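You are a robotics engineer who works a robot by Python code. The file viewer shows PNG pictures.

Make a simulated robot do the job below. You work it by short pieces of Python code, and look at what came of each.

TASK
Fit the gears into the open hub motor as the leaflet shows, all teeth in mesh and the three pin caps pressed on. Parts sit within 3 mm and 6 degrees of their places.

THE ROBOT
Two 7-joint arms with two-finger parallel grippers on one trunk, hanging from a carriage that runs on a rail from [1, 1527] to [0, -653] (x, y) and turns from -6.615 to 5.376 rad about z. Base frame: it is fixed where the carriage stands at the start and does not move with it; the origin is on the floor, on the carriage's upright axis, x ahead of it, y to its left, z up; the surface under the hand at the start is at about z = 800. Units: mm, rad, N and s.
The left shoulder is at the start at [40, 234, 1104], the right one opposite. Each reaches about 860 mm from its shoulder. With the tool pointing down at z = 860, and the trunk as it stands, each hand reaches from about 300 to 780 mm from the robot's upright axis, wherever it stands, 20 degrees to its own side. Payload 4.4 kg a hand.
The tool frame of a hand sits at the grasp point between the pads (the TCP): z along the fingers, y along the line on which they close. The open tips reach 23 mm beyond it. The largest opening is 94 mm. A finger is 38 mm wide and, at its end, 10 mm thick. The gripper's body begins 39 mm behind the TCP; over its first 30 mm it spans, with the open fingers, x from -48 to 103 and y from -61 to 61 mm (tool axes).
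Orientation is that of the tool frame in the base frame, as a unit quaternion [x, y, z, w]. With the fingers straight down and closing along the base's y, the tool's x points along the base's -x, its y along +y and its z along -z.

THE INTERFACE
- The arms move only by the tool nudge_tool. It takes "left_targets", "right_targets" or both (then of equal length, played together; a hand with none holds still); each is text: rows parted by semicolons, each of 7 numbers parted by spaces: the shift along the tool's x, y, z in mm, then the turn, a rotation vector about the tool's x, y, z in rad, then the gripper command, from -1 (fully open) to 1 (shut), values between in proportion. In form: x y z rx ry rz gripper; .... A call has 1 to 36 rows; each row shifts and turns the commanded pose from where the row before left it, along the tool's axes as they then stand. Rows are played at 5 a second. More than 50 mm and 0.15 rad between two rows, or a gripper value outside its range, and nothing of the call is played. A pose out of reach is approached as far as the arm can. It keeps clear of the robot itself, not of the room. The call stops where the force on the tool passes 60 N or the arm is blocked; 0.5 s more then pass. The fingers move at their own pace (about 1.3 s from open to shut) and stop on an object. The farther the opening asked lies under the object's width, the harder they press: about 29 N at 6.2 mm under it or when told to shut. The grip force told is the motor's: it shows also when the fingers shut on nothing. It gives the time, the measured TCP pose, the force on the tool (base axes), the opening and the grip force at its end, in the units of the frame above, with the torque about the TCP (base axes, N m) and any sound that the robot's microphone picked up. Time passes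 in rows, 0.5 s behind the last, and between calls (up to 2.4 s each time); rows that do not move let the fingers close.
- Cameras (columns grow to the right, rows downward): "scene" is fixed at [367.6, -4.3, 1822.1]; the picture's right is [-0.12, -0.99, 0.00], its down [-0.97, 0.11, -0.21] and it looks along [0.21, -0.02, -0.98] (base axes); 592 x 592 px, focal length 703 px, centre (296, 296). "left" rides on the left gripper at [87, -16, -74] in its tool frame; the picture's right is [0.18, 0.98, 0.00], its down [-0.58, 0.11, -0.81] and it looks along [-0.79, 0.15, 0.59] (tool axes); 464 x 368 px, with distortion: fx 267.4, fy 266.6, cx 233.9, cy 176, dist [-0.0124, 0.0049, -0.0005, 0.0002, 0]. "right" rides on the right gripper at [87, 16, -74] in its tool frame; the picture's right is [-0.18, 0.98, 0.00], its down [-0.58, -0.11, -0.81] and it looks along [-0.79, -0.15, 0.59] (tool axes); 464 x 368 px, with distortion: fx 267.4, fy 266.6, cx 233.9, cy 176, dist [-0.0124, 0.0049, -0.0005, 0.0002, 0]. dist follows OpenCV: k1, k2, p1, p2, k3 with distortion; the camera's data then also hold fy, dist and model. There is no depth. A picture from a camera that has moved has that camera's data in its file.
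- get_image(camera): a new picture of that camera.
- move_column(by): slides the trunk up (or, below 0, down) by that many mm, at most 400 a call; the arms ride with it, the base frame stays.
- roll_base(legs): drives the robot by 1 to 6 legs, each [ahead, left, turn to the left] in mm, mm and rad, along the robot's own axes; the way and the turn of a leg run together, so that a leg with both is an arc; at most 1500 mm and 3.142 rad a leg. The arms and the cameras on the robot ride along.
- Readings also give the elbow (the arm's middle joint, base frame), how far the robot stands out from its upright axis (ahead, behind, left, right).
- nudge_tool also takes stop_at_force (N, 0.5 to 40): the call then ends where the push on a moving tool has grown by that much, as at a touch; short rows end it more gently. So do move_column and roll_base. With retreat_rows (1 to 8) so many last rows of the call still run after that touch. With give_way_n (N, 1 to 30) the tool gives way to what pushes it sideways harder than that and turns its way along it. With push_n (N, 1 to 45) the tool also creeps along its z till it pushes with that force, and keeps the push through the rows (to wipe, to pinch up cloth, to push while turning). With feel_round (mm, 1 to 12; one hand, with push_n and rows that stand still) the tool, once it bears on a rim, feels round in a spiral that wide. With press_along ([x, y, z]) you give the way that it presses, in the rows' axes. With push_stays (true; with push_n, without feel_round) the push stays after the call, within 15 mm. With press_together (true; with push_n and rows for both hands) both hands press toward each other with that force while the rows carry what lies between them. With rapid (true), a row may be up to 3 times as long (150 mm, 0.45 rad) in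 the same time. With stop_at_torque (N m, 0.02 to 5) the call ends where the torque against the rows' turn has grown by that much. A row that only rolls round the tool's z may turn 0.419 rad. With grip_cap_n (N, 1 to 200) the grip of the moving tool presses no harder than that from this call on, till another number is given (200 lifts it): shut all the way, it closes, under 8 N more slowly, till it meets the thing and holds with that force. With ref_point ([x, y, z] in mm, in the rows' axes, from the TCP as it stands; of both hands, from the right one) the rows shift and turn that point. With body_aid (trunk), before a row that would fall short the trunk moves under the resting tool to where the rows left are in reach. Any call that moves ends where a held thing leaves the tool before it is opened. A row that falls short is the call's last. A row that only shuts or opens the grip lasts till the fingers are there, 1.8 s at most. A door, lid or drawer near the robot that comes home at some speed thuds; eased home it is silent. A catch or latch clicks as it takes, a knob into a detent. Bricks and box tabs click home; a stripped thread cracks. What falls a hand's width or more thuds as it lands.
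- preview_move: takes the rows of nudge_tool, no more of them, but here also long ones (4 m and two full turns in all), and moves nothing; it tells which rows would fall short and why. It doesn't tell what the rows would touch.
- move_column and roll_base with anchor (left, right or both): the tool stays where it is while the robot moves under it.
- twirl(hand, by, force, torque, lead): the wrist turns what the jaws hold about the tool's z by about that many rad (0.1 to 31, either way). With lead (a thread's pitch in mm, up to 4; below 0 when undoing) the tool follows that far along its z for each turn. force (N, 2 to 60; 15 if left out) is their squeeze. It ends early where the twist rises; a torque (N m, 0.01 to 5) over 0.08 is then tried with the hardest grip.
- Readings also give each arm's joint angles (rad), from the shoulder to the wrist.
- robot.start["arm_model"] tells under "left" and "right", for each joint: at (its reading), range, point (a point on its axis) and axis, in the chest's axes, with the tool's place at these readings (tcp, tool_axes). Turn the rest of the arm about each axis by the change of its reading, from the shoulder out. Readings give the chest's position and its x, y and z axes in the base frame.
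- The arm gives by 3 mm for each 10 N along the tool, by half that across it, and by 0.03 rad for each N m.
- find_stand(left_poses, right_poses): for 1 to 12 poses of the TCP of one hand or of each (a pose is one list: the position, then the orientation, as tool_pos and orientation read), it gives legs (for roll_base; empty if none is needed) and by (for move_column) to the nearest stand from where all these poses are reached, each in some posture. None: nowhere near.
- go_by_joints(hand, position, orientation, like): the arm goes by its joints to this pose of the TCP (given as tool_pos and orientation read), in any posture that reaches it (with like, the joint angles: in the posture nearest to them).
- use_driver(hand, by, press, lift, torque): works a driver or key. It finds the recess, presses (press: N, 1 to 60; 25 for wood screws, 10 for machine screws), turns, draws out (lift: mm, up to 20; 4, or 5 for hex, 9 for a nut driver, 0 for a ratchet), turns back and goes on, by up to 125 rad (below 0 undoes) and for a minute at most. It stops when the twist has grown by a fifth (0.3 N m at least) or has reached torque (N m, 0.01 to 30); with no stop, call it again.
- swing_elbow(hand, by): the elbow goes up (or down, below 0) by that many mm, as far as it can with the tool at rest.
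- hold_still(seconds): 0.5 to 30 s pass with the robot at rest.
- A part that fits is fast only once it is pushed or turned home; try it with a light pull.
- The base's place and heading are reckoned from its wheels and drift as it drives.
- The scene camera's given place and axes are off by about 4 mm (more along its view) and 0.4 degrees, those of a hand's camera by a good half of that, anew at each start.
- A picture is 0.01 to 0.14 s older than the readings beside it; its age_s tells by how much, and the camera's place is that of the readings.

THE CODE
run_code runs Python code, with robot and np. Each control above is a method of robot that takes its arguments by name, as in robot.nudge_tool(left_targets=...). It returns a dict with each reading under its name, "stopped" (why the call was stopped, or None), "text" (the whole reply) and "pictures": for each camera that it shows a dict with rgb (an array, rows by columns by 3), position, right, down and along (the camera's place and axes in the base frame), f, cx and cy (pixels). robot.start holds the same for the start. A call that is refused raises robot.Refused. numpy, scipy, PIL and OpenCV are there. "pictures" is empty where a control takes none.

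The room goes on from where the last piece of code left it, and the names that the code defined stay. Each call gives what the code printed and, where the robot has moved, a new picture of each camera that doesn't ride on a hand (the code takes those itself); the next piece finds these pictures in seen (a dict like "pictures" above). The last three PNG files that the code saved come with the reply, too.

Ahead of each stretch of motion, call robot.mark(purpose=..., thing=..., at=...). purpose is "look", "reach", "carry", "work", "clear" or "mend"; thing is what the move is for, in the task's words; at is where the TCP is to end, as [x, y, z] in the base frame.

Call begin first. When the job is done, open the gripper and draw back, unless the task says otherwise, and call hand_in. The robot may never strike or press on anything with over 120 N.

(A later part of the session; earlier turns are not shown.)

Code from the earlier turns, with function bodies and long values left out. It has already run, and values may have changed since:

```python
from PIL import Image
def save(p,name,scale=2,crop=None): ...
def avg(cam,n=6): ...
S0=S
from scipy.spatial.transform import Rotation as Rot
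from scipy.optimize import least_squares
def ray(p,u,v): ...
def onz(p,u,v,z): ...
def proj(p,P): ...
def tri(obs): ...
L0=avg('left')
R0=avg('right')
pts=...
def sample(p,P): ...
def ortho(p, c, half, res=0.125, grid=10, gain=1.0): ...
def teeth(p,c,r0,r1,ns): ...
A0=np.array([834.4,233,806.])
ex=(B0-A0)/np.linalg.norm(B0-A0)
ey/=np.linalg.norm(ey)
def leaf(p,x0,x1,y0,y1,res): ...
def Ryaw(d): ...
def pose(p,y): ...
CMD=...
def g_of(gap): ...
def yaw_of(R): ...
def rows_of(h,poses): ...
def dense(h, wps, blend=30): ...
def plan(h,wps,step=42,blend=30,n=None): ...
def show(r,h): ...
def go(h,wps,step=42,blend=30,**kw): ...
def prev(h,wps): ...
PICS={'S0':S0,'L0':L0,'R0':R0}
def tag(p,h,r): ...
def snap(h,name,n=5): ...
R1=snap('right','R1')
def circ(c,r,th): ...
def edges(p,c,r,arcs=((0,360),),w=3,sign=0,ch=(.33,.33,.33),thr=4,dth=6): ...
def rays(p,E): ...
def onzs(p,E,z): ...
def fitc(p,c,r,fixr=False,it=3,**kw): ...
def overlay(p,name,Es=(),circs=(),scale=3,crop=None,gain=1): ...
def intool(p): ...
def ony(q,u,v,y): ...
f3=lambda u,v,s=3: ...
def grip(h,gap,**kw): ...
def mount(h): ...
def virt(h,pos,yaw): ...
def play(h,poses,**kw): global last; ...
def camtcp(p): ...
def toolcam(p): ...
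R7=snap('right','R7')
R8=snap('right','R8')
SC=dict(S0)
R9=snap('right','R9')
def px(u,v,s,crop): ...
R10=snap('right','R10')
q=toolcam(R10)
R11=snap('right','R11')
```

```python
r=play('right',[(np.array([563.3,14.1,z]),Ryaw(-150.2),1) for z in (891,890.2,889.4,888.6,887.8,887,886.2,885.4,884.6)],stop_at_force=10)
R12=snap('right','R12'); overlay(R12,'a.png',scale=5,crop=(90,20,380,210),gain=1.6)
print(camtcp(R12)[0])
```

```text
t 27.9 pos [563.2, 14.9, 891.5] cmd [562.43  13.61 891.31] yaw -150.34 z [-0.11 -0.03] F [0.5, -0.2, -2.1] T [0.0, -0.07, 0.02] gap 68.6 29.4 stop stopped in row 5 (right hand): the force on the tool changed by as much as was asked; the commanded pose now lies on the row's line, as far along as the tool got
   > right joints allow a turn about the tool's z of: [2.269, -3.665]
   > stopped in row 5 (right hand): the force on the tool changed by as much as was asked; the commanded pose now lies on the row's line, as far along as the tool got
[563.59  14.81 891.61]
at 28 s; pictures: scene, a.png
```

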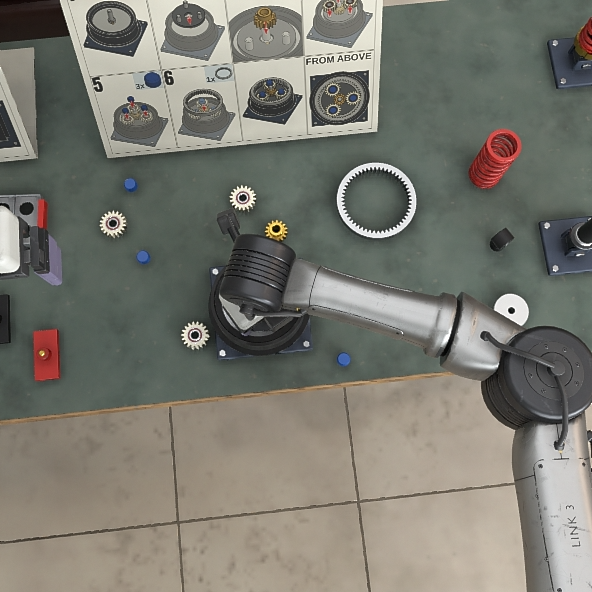

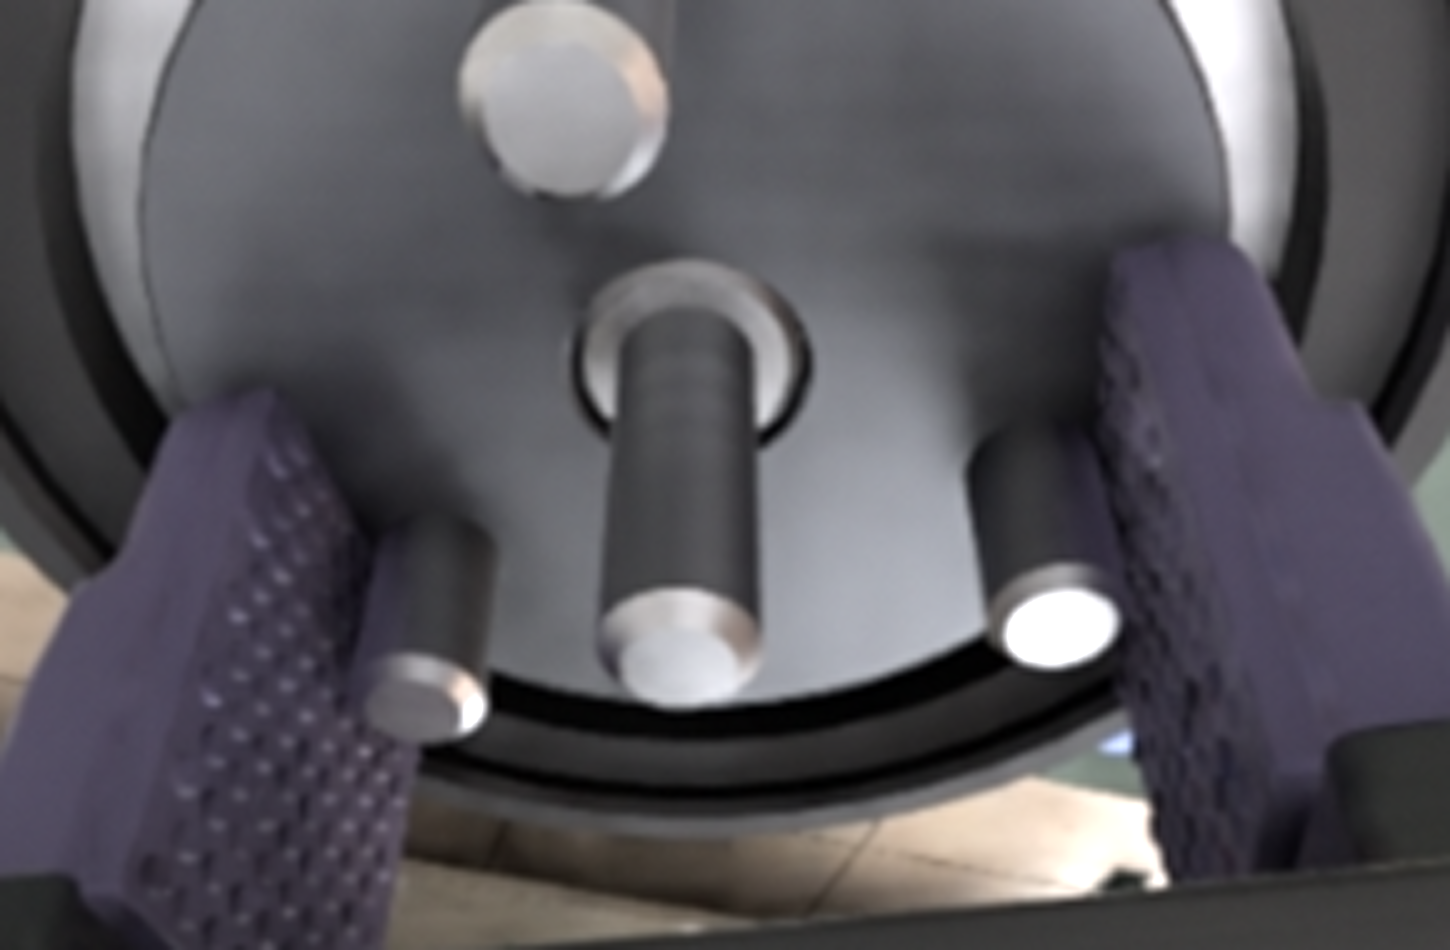

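```python
CMD['right']['p']=np.array([563.3,14.1,891.3])
q=toolcam(R11)
for z in (22,23,24,25): print(onz(q,*px(527,312,10,(175,50)),z))
print('sun top',tri([(SC,275.8,228.4),(R1,448.1,176.0)]))
print('sun top',tri([(SC,275.8,228.4),(R1,448.1,176.0),(L0,15,2.5)]))
print('p1 top',tri([(SC,242.3,197.3),(R1,*px(608,1300,12,(404,90))),(R0,*px(993,153,5,(210,0))),(L0,*px(331,232,5,(0,0)))]))
prev('right',[([563,14,935],-150,0),([670,-10,935],-150,0),([681,-13,880],-150,0),([681,-13,838],-150,0)])
overlay(R1,'a.png',circs=[([680.5,-13.5,z],r) for z,r in((800,17),(816,17),(832,11))],scale=12,crop=(404,130,464,215),gain=1.5)
```

```text
[23.22  1.65 22.  ]
[22.56  1.5  23.  ]
[21.9   1.35 24.  ]
[21.25  1.19 25.  ]
sun top (array([685.73, -13.71, 822.75]), [array([-0.42,  0.59]), array([-1.08,  0.74])])
sun top (array([686.42, -14.34, 824.42]), [array([-0.07, -0.24]), array([-1.37,  2.59]), array([ 0.57, -2.21])])
p1 top (array([743.84,  30.38, 814.97]), [array([-0.  , -0.08]), array([-1.51,  1.93]), array([0.38, 0.87]), array([ 0.49, -2.4 ])])
every row is in reach
at 28 s; pictures: scene, a.png
```

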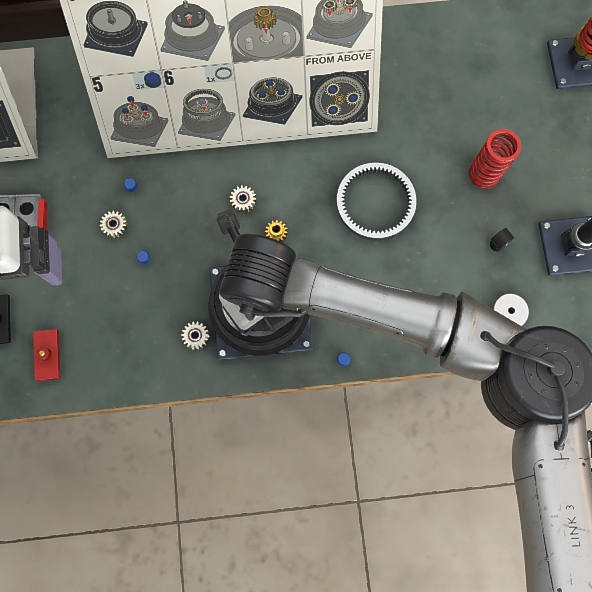

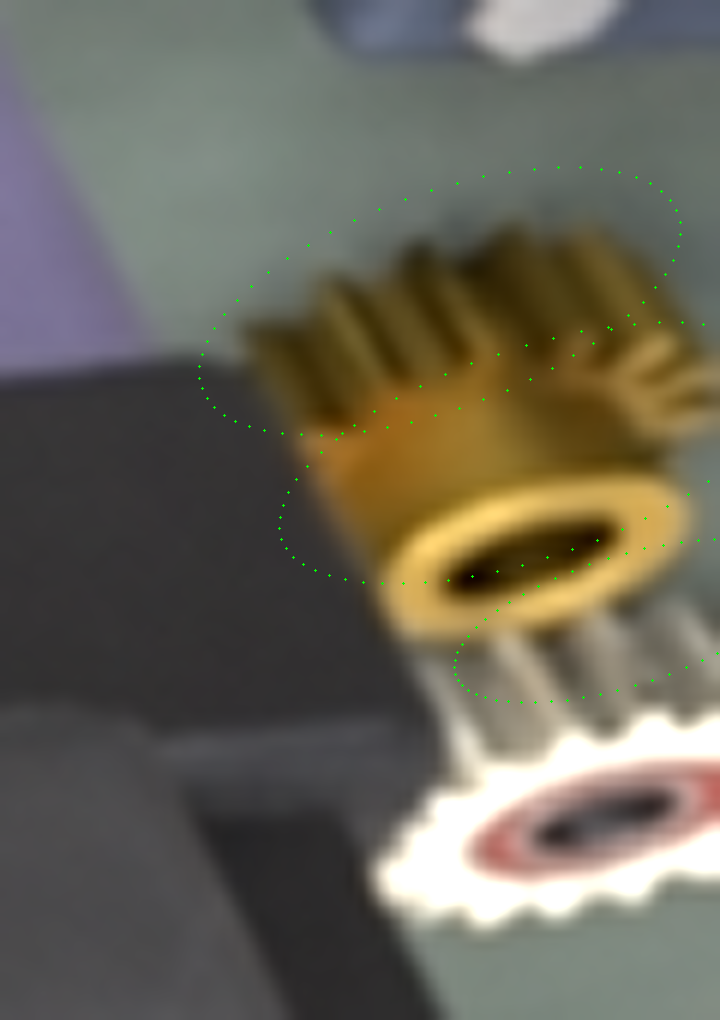

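```python
def leafteeth(cx,cy,r0,r1,n):
    th=np.linspace(0,2*np.pi,720,endpoint=False); rs=np.linspace(r0,r1,5)[:,None]
    X=305+(cx+rs*np.cos(th))*.12; Y=135-(cy-rs*np.sin(th))*.12
    g=sample(S0,A0+X[...,None]*ex+Y[...,None]*ey)[...,0].mean(0); f=(g*np.exp(1j*n*th)).mean(); return round(abs(f),1),round(np.degrees(np.angle(f))/n,1)
for c in((627,600),(373,450),(373,745)): print(leafteeth(*c,85,100,18))
print(leafteeth(457,598,70,85,15))
robot.mark(purpose='clear',thing='planet carrier',at=[563,14,935])
r=grip('right',75)
R13=snap('right','R13'); overlay(R13,'a.png',scale=4,crop=(90,20,380,210),gain=1.6)
robot.mark(purpose='reach',thing='sun gear',at=[686,-14,838])
r=go('right',[([563.3,14.1,925],-150.2,75),([563.3,14.1,945],-150.2,75),([688,-12,935],-120,40),([688,-12,885],-120,40)],step=36,blend=30)
R14=snap('right','R14'); S14=snap('scene','S14'); overlay(R14,'b.png',scale=3,gain=1.3); print(camtcp(R14)[0])
Image.fromarray(ortho(S14,[574,24,866],80,.16)).save('c.png')
```

```text
(np.float64(13.9), np.float64(9.1))
(np.float64(12.3), np.float64(9.8))
(np.float64(15.1), np.float64(9.4))
(np.float64(0.7), np.float64(-7.0))
t 28.6 pos [564.0, 14.7, 891.7] cmd [563.3  14.1 891.3] yaw -150.34 z [-0.11 -0.03] F [-0.4, 1.1, 0.5] T [0.0, -0.02, 0.01] gap 74.9 0.1 stop None
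   > left_mean force: [-0.09, 0.05, -0.01]
   > right_mean force: [-0.05, 0.07, -0.21]
   > right joints allow a turn about the tool's z of: [2.269, -3.665]
t 31.1 pos [689.0, -8.9, 885.6] cmd [688. -12. 885.] yaw -120.00 z [-0.16  0.04] F [-0.8, -0.4, -1.1] T [0.02, 0.01, 0.0] gap 39.7 0.0 stop None
   > right joints allow a turn about the tool's z of: [3.316, -2.618]
[689.44  -8.6  885.34]
at 31 s; pictures: scene, a.png, b.png, c.png
```

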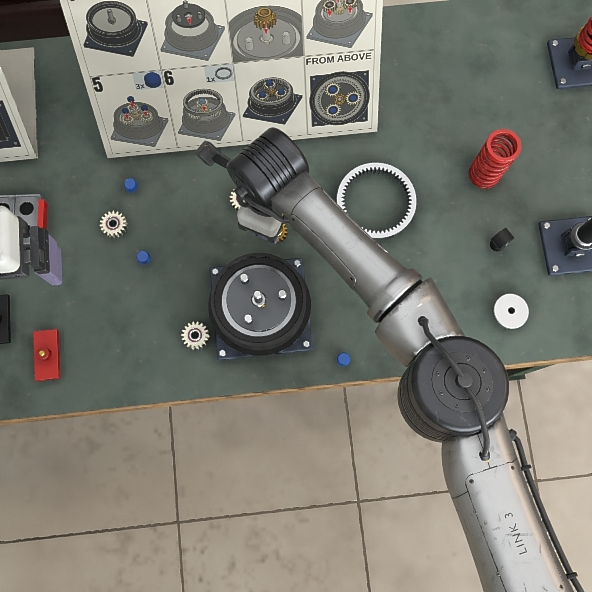

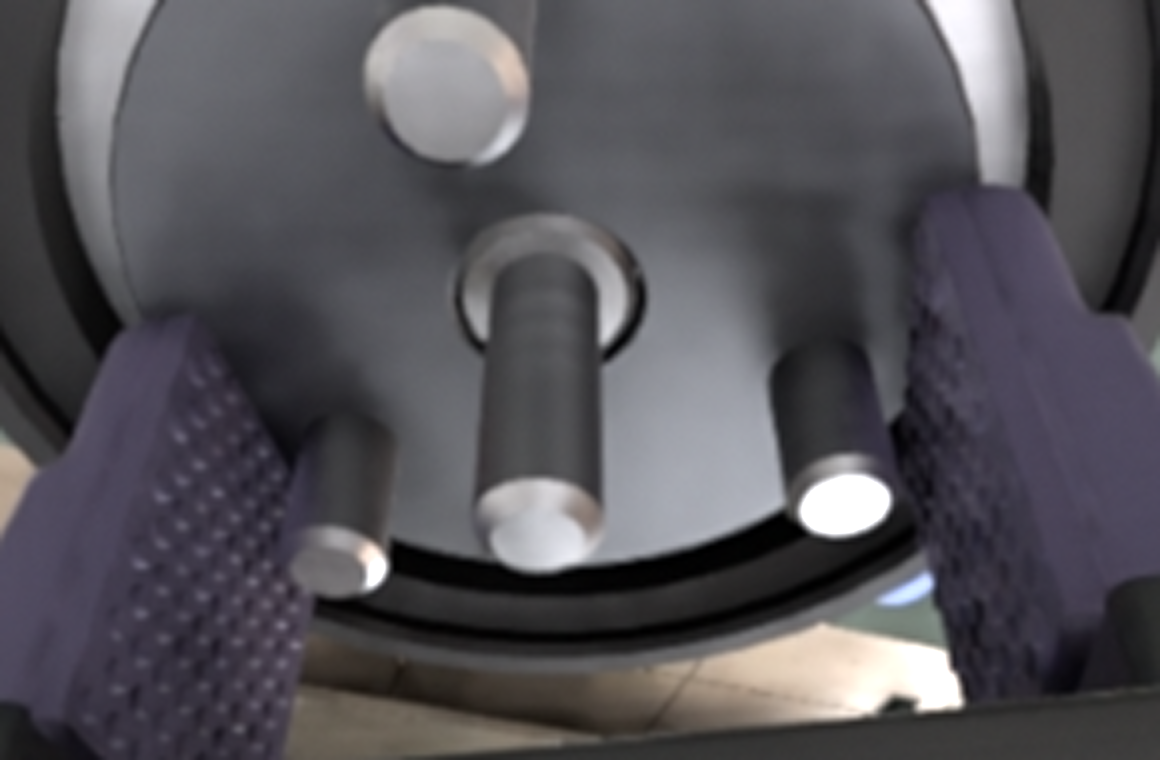

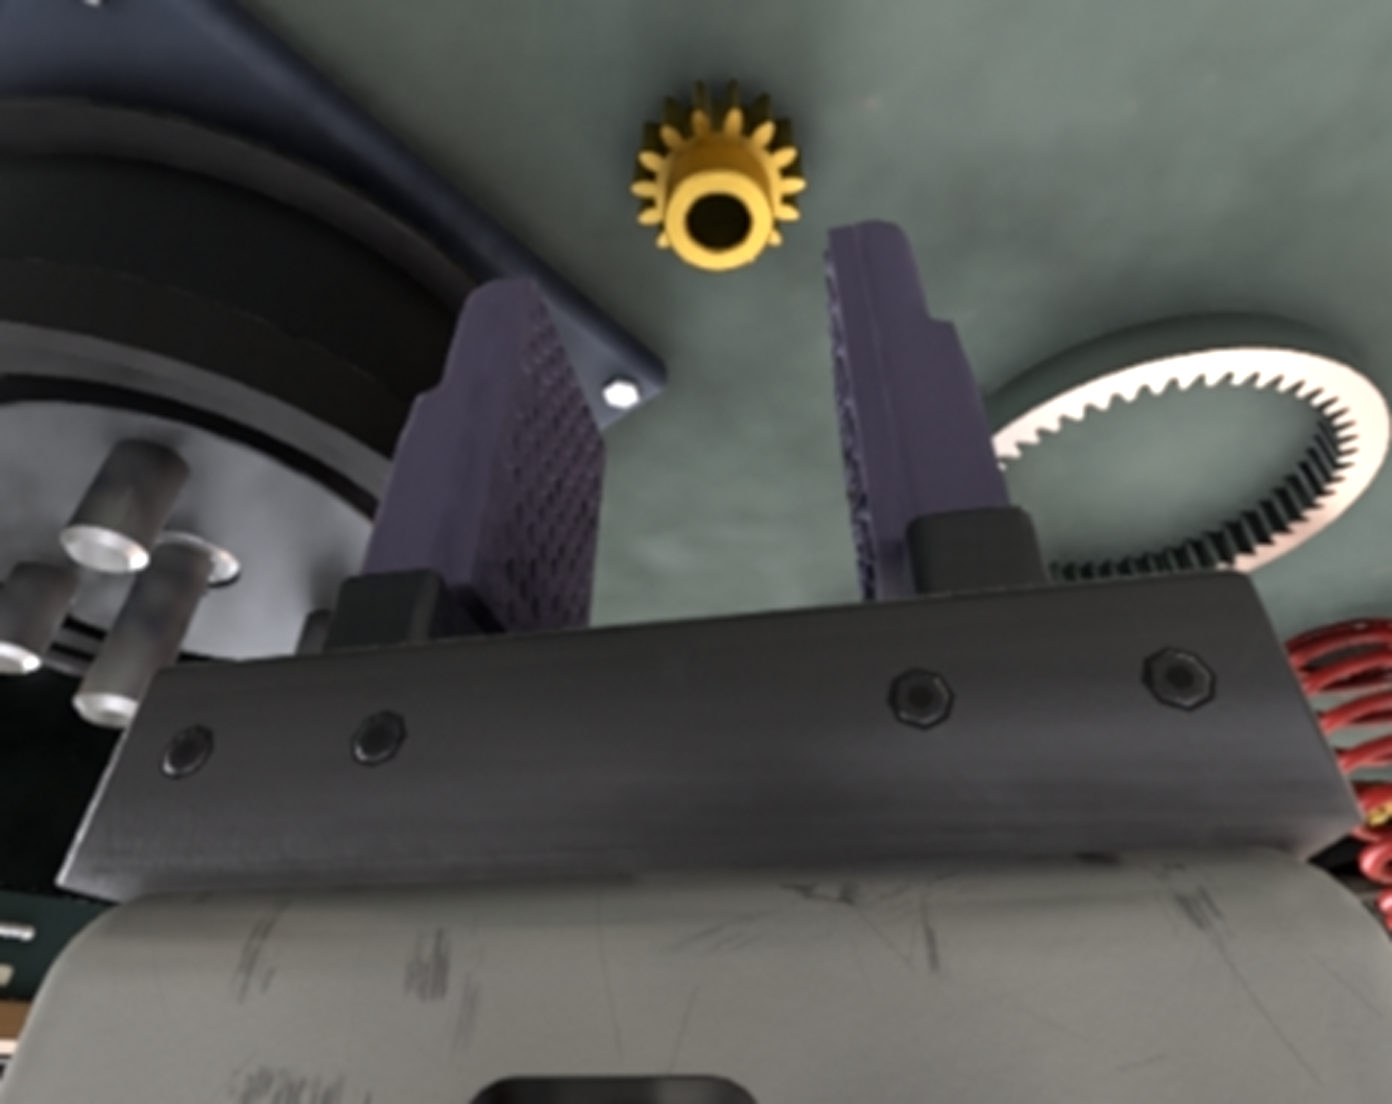

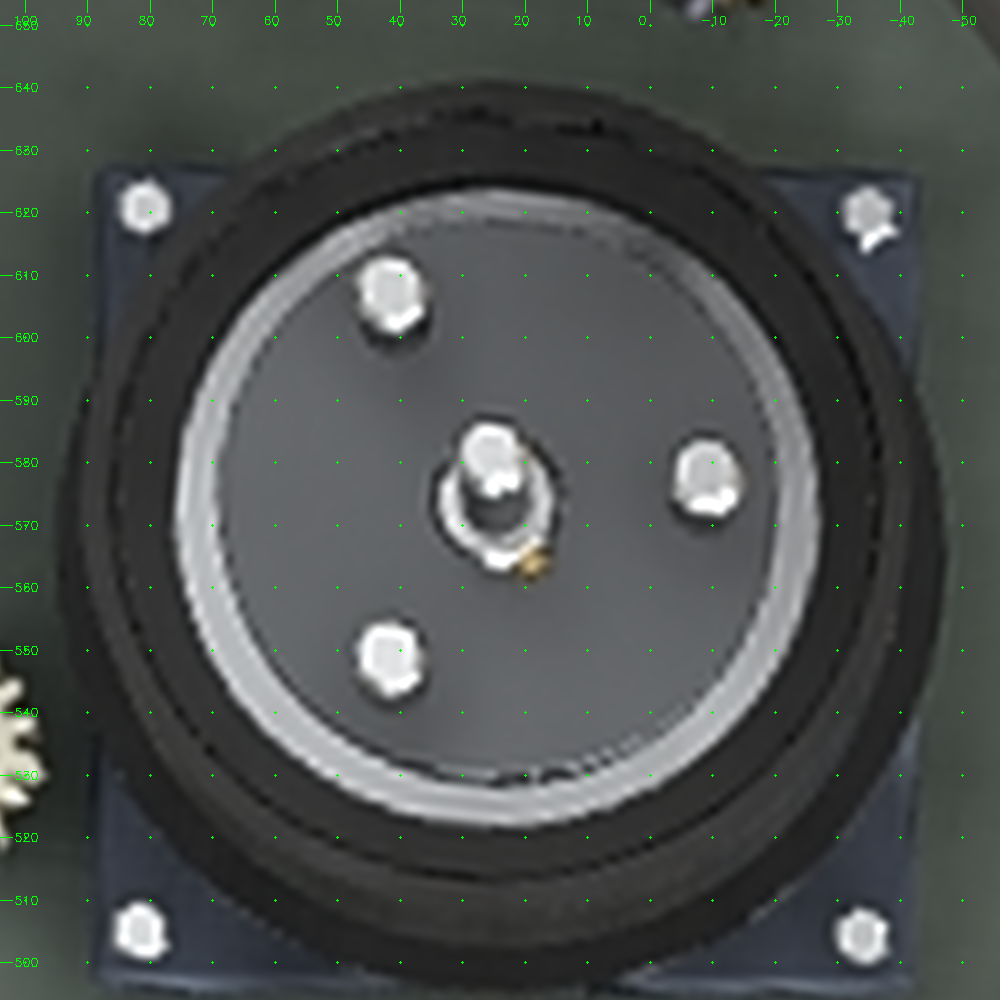

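```python
def best(p):
    # average the two independent pose readings
    t,R=camtcp(p); m=mount(p['h']); t=(t+p['tp'])/2; R=Rot.concatenate([R,p['tq']]).mean(); q=dict(p)
    q['position']=t+R.apply(m['position']); q['T']=t; q['RR']=R
    for k in('right','down','along'): q[k]=R.apply(m[k])
    return q
B=best(R14); print(B['T'])
for z in (820,824,828):
    a=fitc(B,onz(B,239,73,z),6.3,sign=1); b=fitc(B,a[0],10.5,sign=-1,arcs=((160,320),)); print(a[0],a[1],b[0],b[1])
uv=proj(B,a[0]); print(tri([(B,*uv),(best(R1),448.1,176.0)]),tri([(B,*uv),(SC,275.8,228.4)]))
c=onz(B,*uv,824)
for z in (810,812,814): print(teeth(B,[c[0],c[1],z],14,16.5,[15]))
print('shaft',tri([(B,*f3(105,714)),(best(R8),*px(685,640,9,(0,0))),(best(R10),*px(512,852,10,(175,50))),(best(R11),*px(507,1030,10,(175,50)))]))
overlay(B,'a.png',circs=[([c[0],c[1],z],r) for z,r in((800,17),(812,17),(824,10.5))],scale=12,crop=(200,20,280,100))
```

```text
[689.22  -8.75 885.47]
[690.4  -11.94 820.  ] 6.401317659947283 [690.12 -12.26 820.  ] 10.121622957942812
[692.03  -9.94 824.  ] 6.219057347851062 [691.72 -10.28 824.  ] 9.794952173189849
[693.65  -7.93 828.  ] 6.032185326725959 [693.38  -8.25 828.  ] 9.531530755320745
(array([689.51, -10.84, 820.1 ]), [array([-2.4 , -0.29]), array([-1.61,  0.7 ])]) (array([688.75, -14.28, 815.68]), [array([0.3 , 0.11]), array([-0.12,  0.07])])
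[(15, np.float64(9.1), np.float64(3.75))]
[(15, np.float64(9.4), np.float64(-9.88))]
[(15, np.float64(23.2), np.float64(-9.0))]
shaft (array([577.69,  23.66, 902.32]), [array([3.54, 1.2 ]), array([-0.37,  0.32]), array([-1.69, -0.89]), array([-2.61, -0.55])])
at 31 s; pictures: a.png
```

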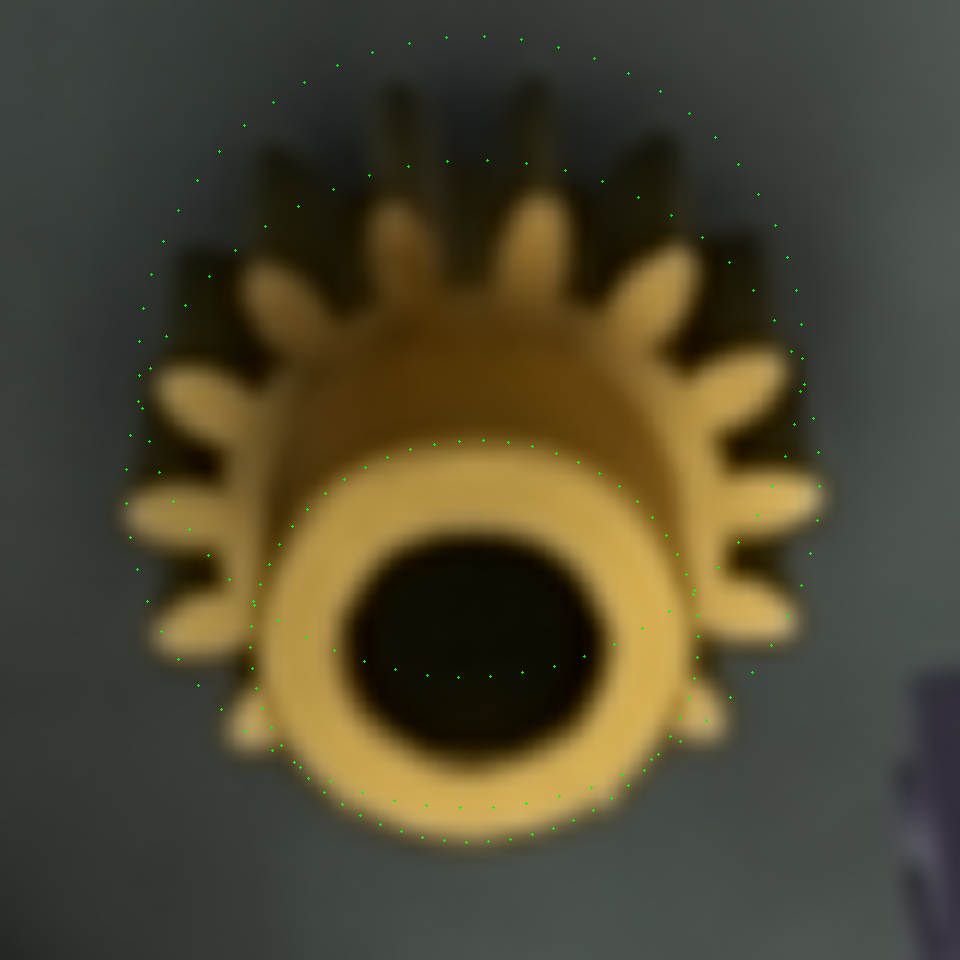

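```python
PO=[];CO=[]   # point obs (name,pic,u,v); circle obs (name,pic,E)
def ap(n,pic,uv,s=.5): PO.append((n,pic,np.array(uv,float),s))
def cen(p,uv,z,r,**kw):
    c,rr,E,e=fitc(p,onz(p,*uv,z),r,**kw); return proj(p,c),E
for k in('pinA','pinB','pinC'): ap(k,'S0',pts[k])
for k,uv in dict(pinA=(277.3,80.5),pinB=(188.5,95.5),pinC=(212,5)).items(): ap(k,'R1',uv)
for k,uv in dict(pinA=(1000,717),pinB=(393,790),pinC=(546,242)).items(): ap(k,'R3',px(*uv,5,(100,0)))
for n,uv in(('S0',(422,299.5)),('R1',(227,47)),('R2',(229,92)),('R3',(229,92))): CO.append(('hole',n,cen(PICS[n],uv,807,10.5,sign=1)[1]))
for n,arcs in(('S1',((0,360),)),('R0',((0,360),)),('R1',((120,290),)),('R4',((225,300),(75,130))),('R14',((-50,130),))):
    c,rr,E,e=fitc(PICS[n],[717,-169,815],60,sign=-1,w=7,arcs=arcs,it=5); print(n,c,rr,e,len(E)); CO.append(('ring',n,E))
CO.append(('floor','S0',fitc(S0,[574,24.7,860],51.5,sign=-1,arcs=((-80,80),))[2])); CO.append(('floor','R8',fitc(R8,[576,23,860],51.9,sign=-1,arcs=((100,215),),dth=4)[2]))
ap('sun','S0',cen(S0,(275.8,228.4),824,6.3,sign=1,w=2)[0],.3);ap('sun','R1',(448.1,176));ap('sun','R14',cen(R14,(239,73),824,6.3,sign=1)[0],.3)
ap('p1','R1',px(608,1300,12,(404,90)));ap('p1','R0',px(993,153,5,(210,0)));ap('p1','L0',px(331,232,5,(0,0)))
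for k in('p1','p2','p3'): ap(k,'S0',cen(S0,pts[k],816,6.3,sign=1,w=1.5)[0],.3)
ap('p2','L0',px(963,281,5,(0,0)));ap('c1','L0',px(877,421,5,(0,0)));ap('c2','L0',px(837,76,5,(0,0)));ap('c1','S0',px(240,113,6,(90,165)));ap('c2','S0',px(316,547,6,(90,165)))
ap('shaft','S0',(256.7,293.7));ap('shaft','R8',px(685,640,9,(0,0)));ap('shaft','R9',px(624,585,12,(180,50)));ap('shaft','R10',px(512,852,10,(175,50)));ap('shaft','R11',px(507,1030,10,(175,50)));ap('shaft','R14',f3(105,714),.7);ap('shaft','R13',px(539,538,4,(90,20)))
ap('bolt','S0',px(890,229,7,(170,230)));ap('bolt','R1',px(552,490,12,(404,90)));ap('bolt','R14',f3(621,395))
ap('q30','R13',px(448,98,4,(90,20)));ap('q150','R13',px(338,567,4,(90,20)));ap('q270','R13',px(845,502,4,(90,20)))
ap('q30','R14',f3(104,555),.7);ap('q150','R14',f3(10,662),1)
for k,(u,v) in dict(q30=(390,288),q150=(390,654),q270=(707,472)).items(): ap(k,'S14',proj(S14,[574+80-(v+.5)*.16,24+80-(u+.5)*.16,866]))
ap('lfL','S0',(107,157),1);ap('lfL','L0',(191.5,105),1);ap('lfR','S0',(377,131),1);ap('lfR','R0',(263,99),1)
def corr(p,x,d=None):
    q=dict(p)
    if 'h' in p:
        m=MT[p['h']]; T,R=p['T'],p['RR']
        if d is not None: T=T+d[:3]; R=Rot.from_rotvec(d[3:]/1000)*R
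        q['position']=T+R.apply(m['position']+x[:3]); RR=R*Rot.from_rotvec(x[3:]/1000); q['T']=T;q['RR']=R
        for k in('right','down','along'): q[k]=RR.apply(m[k])
    else:
        q['position']=p['position']+x[:3]; RR=Rot.from_rotvec(x[3:]/1000)
        for k in('right','down','along'): q[k]=RR.apply(p[k])
    return q
EXTRA=[]
def BA(verbose=True):
    global MT,CAL,OBJ,DP
    MT={h:mount(h) for h in('left','right')}
    pn=sorted({o[1] for o in PO+CO}); Bp={n:(best(PICS[n]) if 'h' in PICS[n] else PICS[n]) for n in pn}; hp=[n for n in pn if 'h' in Bp[n]]
    names=sorted({o[0] for o in PO}); cn=sorted({o[0] for o in CO}); x0=[0.]*(18+6*len(hp))
    for n in names:
        ob=[(Bp[o[1]],*o[2]) for o in PO if o[0]==n]; x0+=list(tri(ob)[0] if len(ob)>1 else onz(*ob[0],814))
    for n in cn: x0+=CI[n]
    x0=np.array(x0)
    def un(x):
        cal=dict(scene=x[:6],right=x[6:12],left=x[12:18]); i=18; dp={n:x[i+6*k:i+6*k+6] for k,n in enumerate(hp)}; i+=6*len(hp)
        ob={n:x[i+3*k:i+3*k+3] for k,n in enumerate(names)}; i+=3*len(names); ob.update({n:x[i+4*k:i+4*k+4] for k,n in enumerate(cn)}); return cal,dp,ob
    def f(x,rep=False):
        cal,dp,ob=un(x); C={n:corr(Bp[n],cal[Bp[n].get('h','scene')],dp.get(n)) for n in pn}
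        res=[cal['scene']/[4,4,8,7,7,7],cal['right']/[2,2,2,4,4,4],cal['left']/[2,2,2,4,4,4]]+[dp[n]/[.4,.4,.4,1.2,1.2,1.2] for n in hp]
        for n,pic,uv,s in PO:
            e=proj(C[pic],ob[n])-uv; res.append(e/s)
            if rep and np.abs(e).max()>2*s: print('  outlier',n,pic,e)
        for n,pic,E in CO:
            c=ob[n]; X=onzs(C[pic],E,c[2]); th=np.arctan2(X[:,1]-c[1],X[:,0]-c[0]); uv=proj(C[pic],circ(c,c[3],th)); t=proj(C[pic],circ(c,c[3],th+1e-3))-uv; t/=np.linalg.norm(t,axis=1)[:,None]
            e=(E-uv)[:,0]*t[:,1]-(E-uv)[:,1]*t[:,0]; res.append(e/.8)
        res.append([g(cal,ob,C) for g in EXTRA]); res.append((x-x0)[18+6*len(hp):]/200)
        return np.concatenate(res)
    o=least_squares(f,x0,loss='soft_l1',max_nfev=30); f(o.x,True); CAL,DP,OBJ=un(o.x); sd=un(np.sqrt(np.diag(np.linalg.inv(o.jac.T@o.jac))))
    print('cost',o.cost)
    for k in CAL: print(k,CAL[k],sd[0][k])
    if verbose:
        for k in OBJ: print(k,OBJ[k],sd[2][k])
CI=dict(hole=[558,-217,807,10.5],ring=[717,-169,815,60],floor=[575,23,860,51.5])
EXTRA.append(lambda cal,ob,C:C['R3']['RR'].inv().apply(ob['hole'][:3]-C['R3']['T'])[1]/.3)
for a,b in(('pinA','pinB'),('pinB','pinC'),('pinA','pinC'),('q30','q150'),('q150','q270'),('q30','q270')):
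    EXTRA.append(lambda cal,ob,C,a=a,b=b:(np.linalg.norm(ob[a]-ob[b])-57.16)/.1); EXTRA.append(lambda cal,ob,C,a=a,b=b:(ob[a][2]-ob[b][2])/.1)
for a,b in(('p1','p2'),('p1','p3'),('c1','c2'),('lfL','lfR')): EXTRA.append(lambda cal,ob,C,a=a,b=b:(ob[a][2]-ob[b][2])/.1)
BA()
for n in DP: print(n,DP[n])
```

```text
S1 [ 716.95 -167.04  815.  ] 60.07851052707416 0.10004758528581448 60
R0 [ 717.75 -170.37  815.  ] 60.3461958998046 0.09217641020487122 48
R1 [ 716.34 -169.9   815.  ] 59.97767010934195 0.07233364665390596 28
R4 [ 717.5  -168.85  815.  ] 60.19427763502823 0.08952664664128207 21
R14 [ 724.03 -158.99  815.  ] 53.55481774659391 0.34266240499682254 15
  outlier pinC R1 [ 0.08 -1.19]
  outlier sun R1 [-2.41 -0.03]
  outlier p1 R1 [0.73 3.23]
  outlier p1 R0 [0.88 1.01]
  outlier p1 S0 [0.61 0.02]
  outlier p2 S0 [0.21 0.65]
  outlier shaft R14 [2.53 0.74]
  outlier bolt R14 [-1.36  0.01]
cost 96.79162046652637
scene [ 0.63 -0.93  1.89 -1.78 -0.45  2.23] [3.13 3.13 3.48 3.13 3.32 2.68]
right [-1.66 -0.5   0.81 -1.59 -0.71  0.61] [0.62 0.43 2.01 1.7  2.11 2.58]
left [ 0.38 -0.05  0.26 -0.15  0.23  0.18] [1.65 1.63 1.88 3.4  3.27 3.57]
bolt [635.52 -38.12 812.17] [0.56 0.73 2.13]
c1 [784.56 199.96 819.4 ] [2.66 1.77 5.  ]
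c2 [669.   187.92 819.4 ] [1.99 1.27 5.  ]
lfL [834.87 232.85 807.46] [5.01 1.98 6.55]
lfR [ 831.68 -186.26  807.45] [4.32 1.63 6.55]
p1 [744.32  30.47 817.59] [1.15 1.18 2.64]
p2 [725.2  228.45 817.6 ] [1.68 1.33 2.65]
p3 [543.64 121.04 817.59] [0.9  1.   2.64]
pinA [ 571.57 -185.88  827.48] [0.62 0.41 2.07]
pinB [ 579.8  -242.42  827.47] [0.69 0.42 2.07]
pinC [ 526.74 -221.3   827.49] [0.64 0.44 2.07]
q150 [546.86  38.13 886.72] [0.58 0.49 2.07]
q270 [575.87 -11.08 886.73] [0.55 0.45 2.07]
q30 [604.04  38.72 886.72] [0.58 0.45 2.07]
shaft [575.94  22.66 901.57] [0.71 0.43 2.08]
sun [689.32 -13.16 820.55] [0.46 0.49 2.13]
floor [575.36  22.65 859.27  51.71] [0.7  0.55 2.51 0.7 ]
hole [ 559.94 -216.64  806.56   10.5 ] [0.66 0.39 2.15 0.08]
ring [ 719.81 -169.54  813.41   60.35] [0.5  0.46 2.1  0.16]
L0 [-0.   -0.02  0.02  0.09  0.09 -0.13]
R0 [-0.09 -0.11 -0.05  0.12  0.26 -0.11]
R1 [-0.03  0.28  0.1   0.21 -0.14 -0.78]
R10 [ 0.03  0.15 -0.07 -0.    0.    0.01]
R11 [-0.1   0.37  0.02 -0.01 -0.01  0.02]
R13 [-0.49  0.79 -0.29  0.13  0.01  0.1 ]
R14 [-0.23 -0.33  0.45 -0.83 -0.48 -0.02]
R2 [-0.51  0.57 -0.26  0.09 -0.03 -0.02]
R3 [-0.68  0.55 -0.03  0.02 -0.16 -0.03]
R4 [ 0.06  0.41 -0.24  0.07  0.18  0.24]
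R8 [-0.31 -0.23  0.1  -0.03  0.13  0.13]
R9 [-0.62  0.05  0.26  0.02  0.02  0.02]
at 31 s; pictures: none, as the robot has not moved
```

```python
E=np.array([f3(*a) for a in((1020,412),(1080,380),(1150,357),(1230,347),(1300,352),(1360,375),(1389,425),(1375,470),(1335,517),(1280,557))])
for z in(810,814,818):
    X=onzs(R14,E,z)[:,:2];o=least_squares(lambda a:np.linalg.norm(X-a[:2],axis=1)-a[2],[717,-169,60]);
    c,rr,E2,e=fitc(R14,[*o.x[:2],z],o.x[2],sign=-1,w=2,arcs=((-60,135),));print(o.x,c,rr,e,len(E2))
CO[:]=[o for o in CO if o[:2]!=('ring','R14')]+[('ring','R14',E2)]
overlay(R14,'a.png',[E2],[([717,-169,815],60)])
BA()
```

```text
[ 720.39 -174.     64.56] [ 722.61 -174.05  810.  ] 62.62993643508597 0.04862112112456529 26
[ 721.11 -167.79   62.83] [ 723.25 -167.86  814.  ] 60.97370999806185 0.04528730202645903 25
[ 721.83 -161.58   61.1 ] [ 723.91 -161.65  818.  ] 59.296264737365966 0.043972032025472174 25
  outlier shaft R14 [1.51 1.06]
  outlier q150 R14 [-2.1  -0.44]
cost 39.97552307239568
scene [ 0.35  0.05  2.47 -4.43 -1.52  6.72] [2.95 3.05 3.24 3.   3.19 2.56]
right [-2.69 -0.44 -0.19  0.19 -2.31  0.75] [0.54 0.41 1.79 1.48 1.94 2.43]
left [-0.08  0.47  0.72 -1.94  0.12  0.65] [1.56 1.65 1.93 3.57 3.18 3.38]
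bolt [636.26 -38.97 814.22] [0.45 0.45 1.89]
c1 [786.79 200.45 814.86] [2.17 1.43 3.98]
c2 [671.15 188.47 814.86] [1.53 1.16 3.98]
lfL [836.21 233.32 807.74] [3.68 1.8  5.78]
lfR [ 834.52 -186.92  807.74] [3.52 1.51 5.78]
p1 [746.45  31.31 814.82] [0.77 0.7  2.05]
p2 [727.14 229.18 814.82] [1.15 1.11 2.05]
p3 [544.45 120.31 814.82] [0.8  0.87 2.05]
pinA [ 573.64 -186.48  827.97] [0.52 0.34 1.86]
pinB [ 581.97 -243.02  827.96] [0.62 0.35 1.86]
pinC [ 528.86 -221.98  827.98] [0.56 0.37 1.86]
q150 [546.86  37.52 888.5 ] [0.52 0.5  1.84]
q270 [575.8  -11.7  888.51] [0.49 0.44 1.84]
q30 [604.02  38.05 888.5 ] [0.52 0.42 1.84]
shaft [575.61  22.11 903.15] [0.6  0.39 1.85]
sun [689.34 -13.23 823.2 ] [0.42 0.44 1.89]
floor [575.35  21.86 861.23  51.91] [0.69 0.5  2.32 0.7 ]
hole [ 561.73 -217.28  807.58   10.52] [0.6  0.31 1.93 0.07]
ring [ 721.24 -169.88  815.2    60.43] [0.37 0.41 1.87 0.14]
at 31 s; pictures: a.png
```

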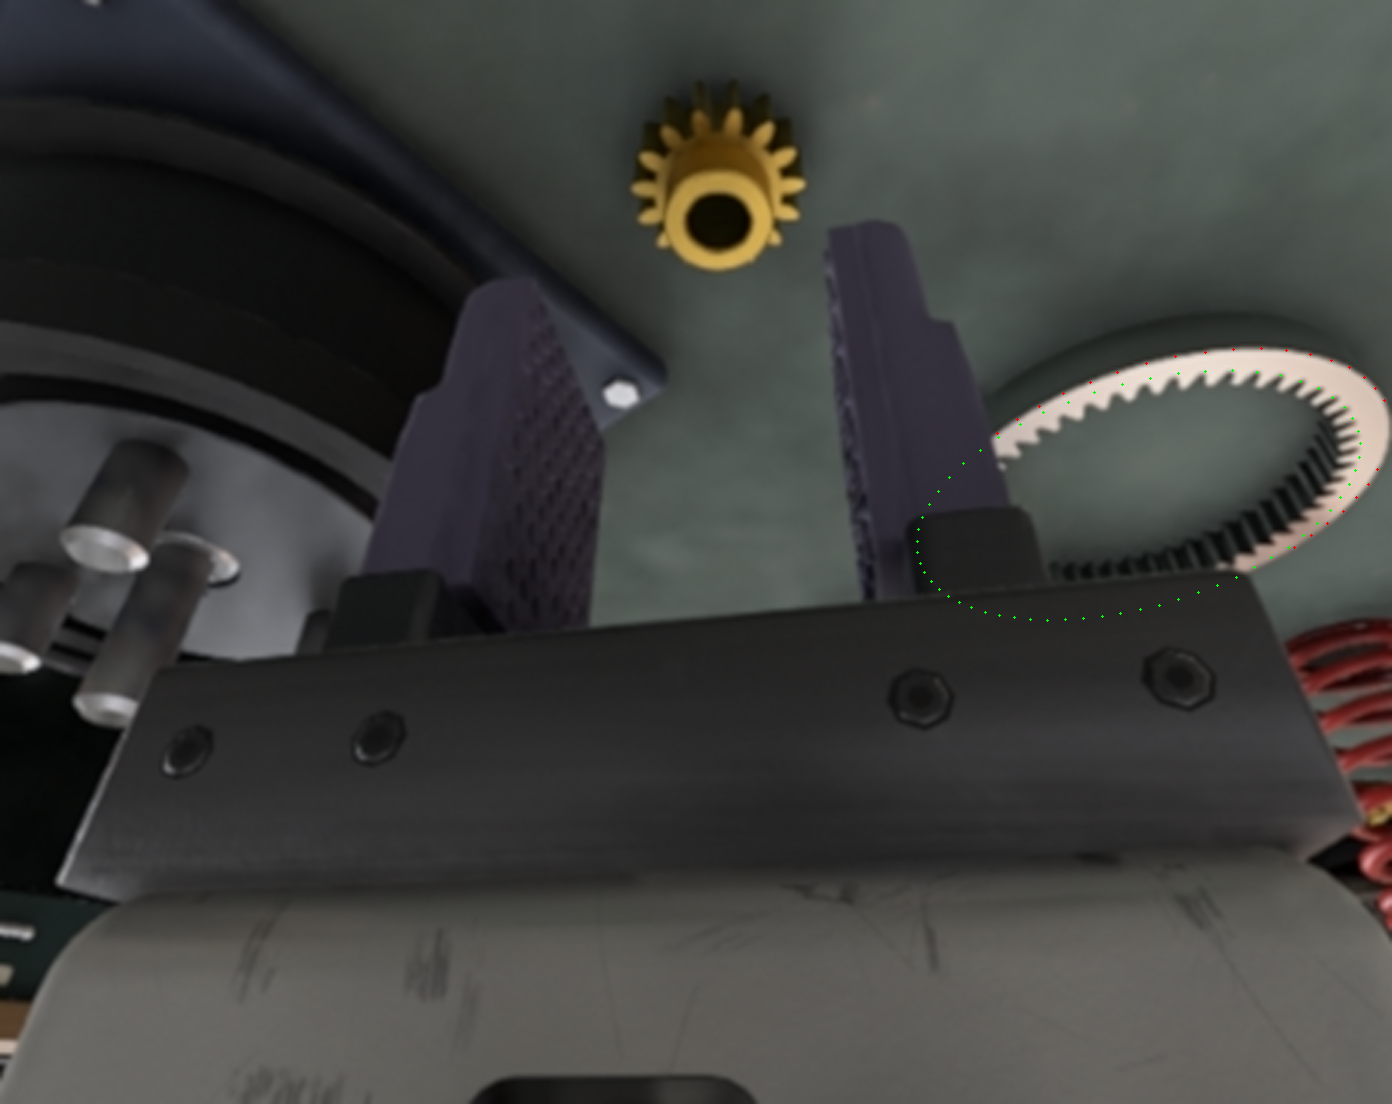

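```python
def cal(p):
    return corr(best(p),CAL[p['h']]) if 'h' in p else corr(p,CAL['scene'])
def tcam(p):
    q=dict(p); q['T']=np.zeros(3); q['RR']=Rot.identity(); return corr(q,CAL[p['h']])
CMD['right']['p']=CMD['right']['p']+[0.9,2.4,0.3]
r=go('right',[([689.3,-13.2,860],-111.2,40),([689.3,-13.2,837.8],-111.2,40)],step=22)
R15=snap('right','R15'); print(best(R15)['T'])
q=tcam(R15)
for z in (13,15,17):
    a=fitc(q,onz(q,*proj(q,[0,0,15]),z),6.3,sign=1,w=7,it=5); print(a[0],a[1],a[3])
overlay(R15,'a.png',[a[2]],scale=6,crop=(140,50,330,200),gain=1.3)
```

```text
t 32.7 pos [689.0, -14.7, 837.8] cmd [689.3 -13.2 837.8] yaw -111.19 z [-0.22  0.12] F [0.6, -0.7, 0.4] T [-0.01, 0.02, -0.03] gap 39.7 0.1 stop None
   > right joints allow a turn about the tool's z of: [3.491, -2.269]
[689.44 -15.58 838.16]
[ 5.26 -0.01 13.  ] 6.2525384772032675 0.054672193695659566
[ 3.46 -0.38 15.  ] 6.398598470990215 0.05801279177904739
[ 1.66 -0.74 17.  ] 6.541340567416667 0.059914954964948475
at 33 s; pictures: scene, a.png
```

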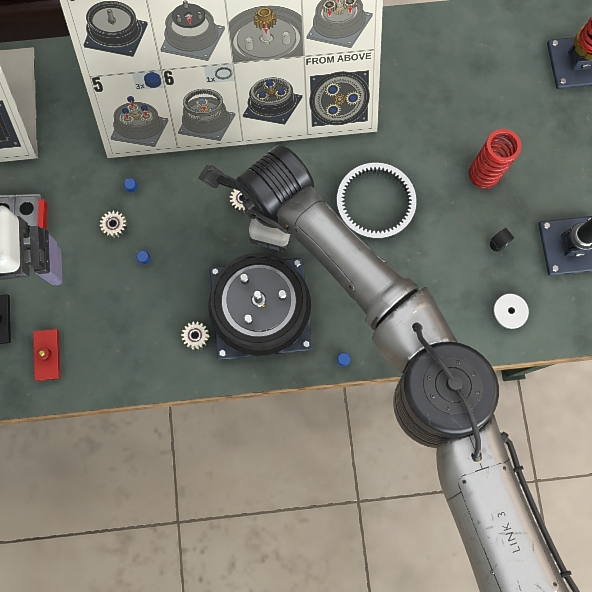

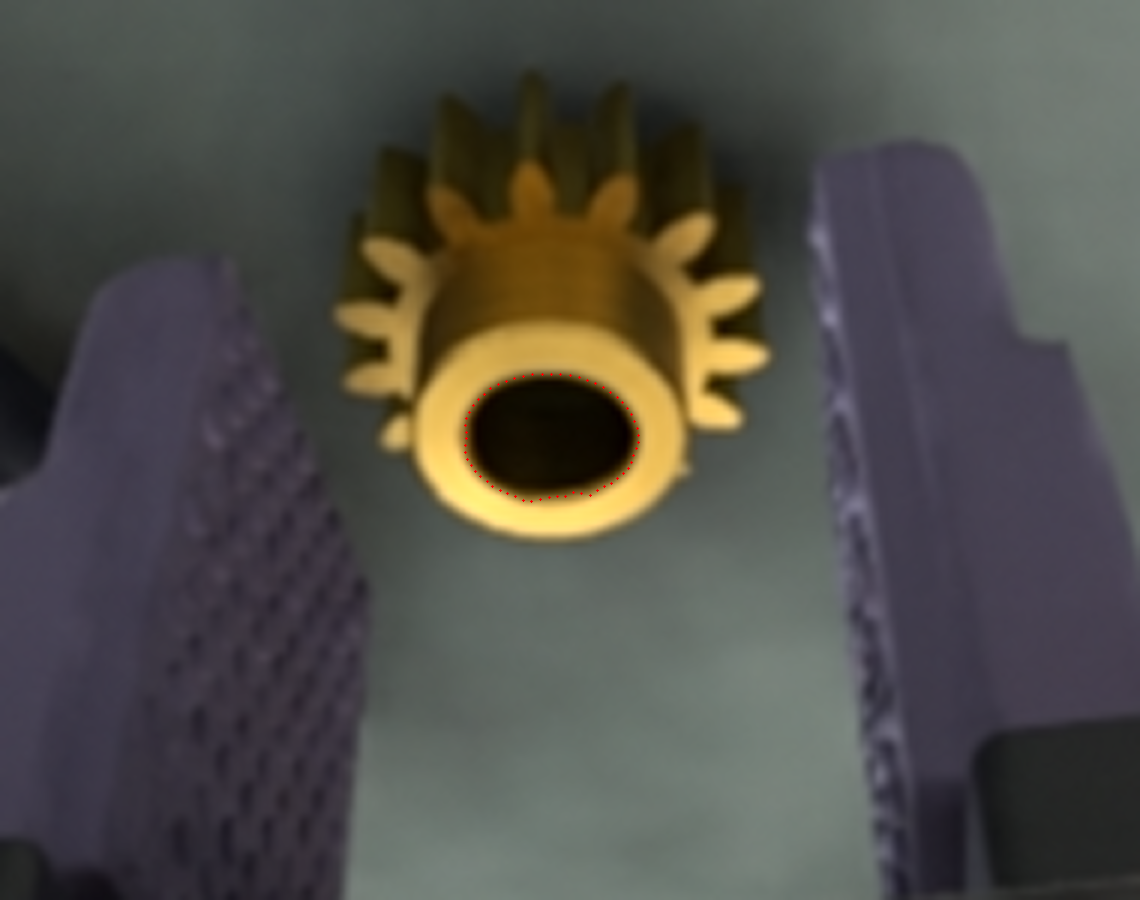

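```python
for z in np.arange(22,30,1.): print(z,teeth(q,[3.46,-.38,z],13.5,16,[15]))
# near tooth: top and bottom of the tip
for uv in((531,163),(533,72)):
    d=ray(q,*px(*uv,6,(140,50))); print(q['position']+d*(3.46+16.9-q['position'][0])/d[0])
```

```text
22.0 [(15, np.float64(7.3), np.float64(-4.72))]
23.0 [(15, np.float64(5.3), np.float64(3.24))]
24.0 [(15, np.float64(15.4), np.float64(5.44))]
25.0 [(15, np.float64(19.3), np.float64(6.09))]
26.0 [(15, np.float64(14.0), np.float64(6.91))]
27.0 [(15, np.float64(5.5), np.float64(10.29))]
28.0 [(15, np.float64(8.6), np.float64(-8.3))]
29.0 [(15, np.float64(10.4), np.float64(-7.4))]
[20.36  1.58 24.4 ]
[20.36  1.58 35.83]
at 33 s; pictures: none, as the robot has not moved
```

```python
r=play('right',[(np.array([689.3,-13.2,837.0]),Ryaw(-111.2),g_of(36)),(np.array([689.3,-13.2,837.0]),Ryaw(-111.2),1)])
R16=snap('right','R16'); q=tcam(R16); print(best(R16)['T'])
a=fitc(q,[3.46,-.38,14],6.3,sign=1,w=5,it=5); print(a[0],a[1],a[3])
if 17<r['right_finger_gap']<22:
    robot.mark(purpose='carry',thing='sun gear',at=[574,19,904])
    r=go('right',[([689.3,-13.2,940],-111.2,None),([574,19.5,955],-120,None),([574,19.5,947],-120,None)],step=28,blend=40)
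    R17=snap('right','R17'); q=tcam(R17); print(best(R17)['T'])
    a=fitc(q,[3.46,-.38,14],6.3,sign=1,w=5,it=5); print(a[0],a[1],a[3])
    overlay(cal(R17),'a.png',[a[2]],[(OBJ[k],4.5) for k in('q30','q150','q270')]+[([575.6,21.6,867.5],r) for r in(5.8,10.5,45.3)],scale=5,crop=(100,0,380,200),gain=1.3)
```

```text
t 33.6 pos [688.2, -14.7, 837.3] cmd [689.3 -13.2 837. ] yaw -111.19 z [-0.06  0.09] F [-0.2, 0.4, -0.4] T [-0.01, -0.01, 0.04] gap 20.2 29.0 stop None
   > right joints allow a turn about the tool's z of: [3.491, -2.269]
[688.95 -14.81 837.8 ]
[ 2.31  0.03 14.  ] 6.38458296519081 0.05087273420007321
t 36.2 pos [575.4, 17.9, 945.5] cmd [574.   19.5 947. ] yaw -119.74 z [-0.2  -0.12] F [1.0, 0.0, -1.0] T [-0.02, 0.01, 0.0] gap 20.2 28.7 stop None
   > right joints allow a turn about the tool's z of: [2.793, -2.967]
[574.78  17.48 946.  ]
[ 2.32  0.08 14.  ] 6.400520319666926 0.09854648599693183
at 36 s; pictures: scene, a.png
```

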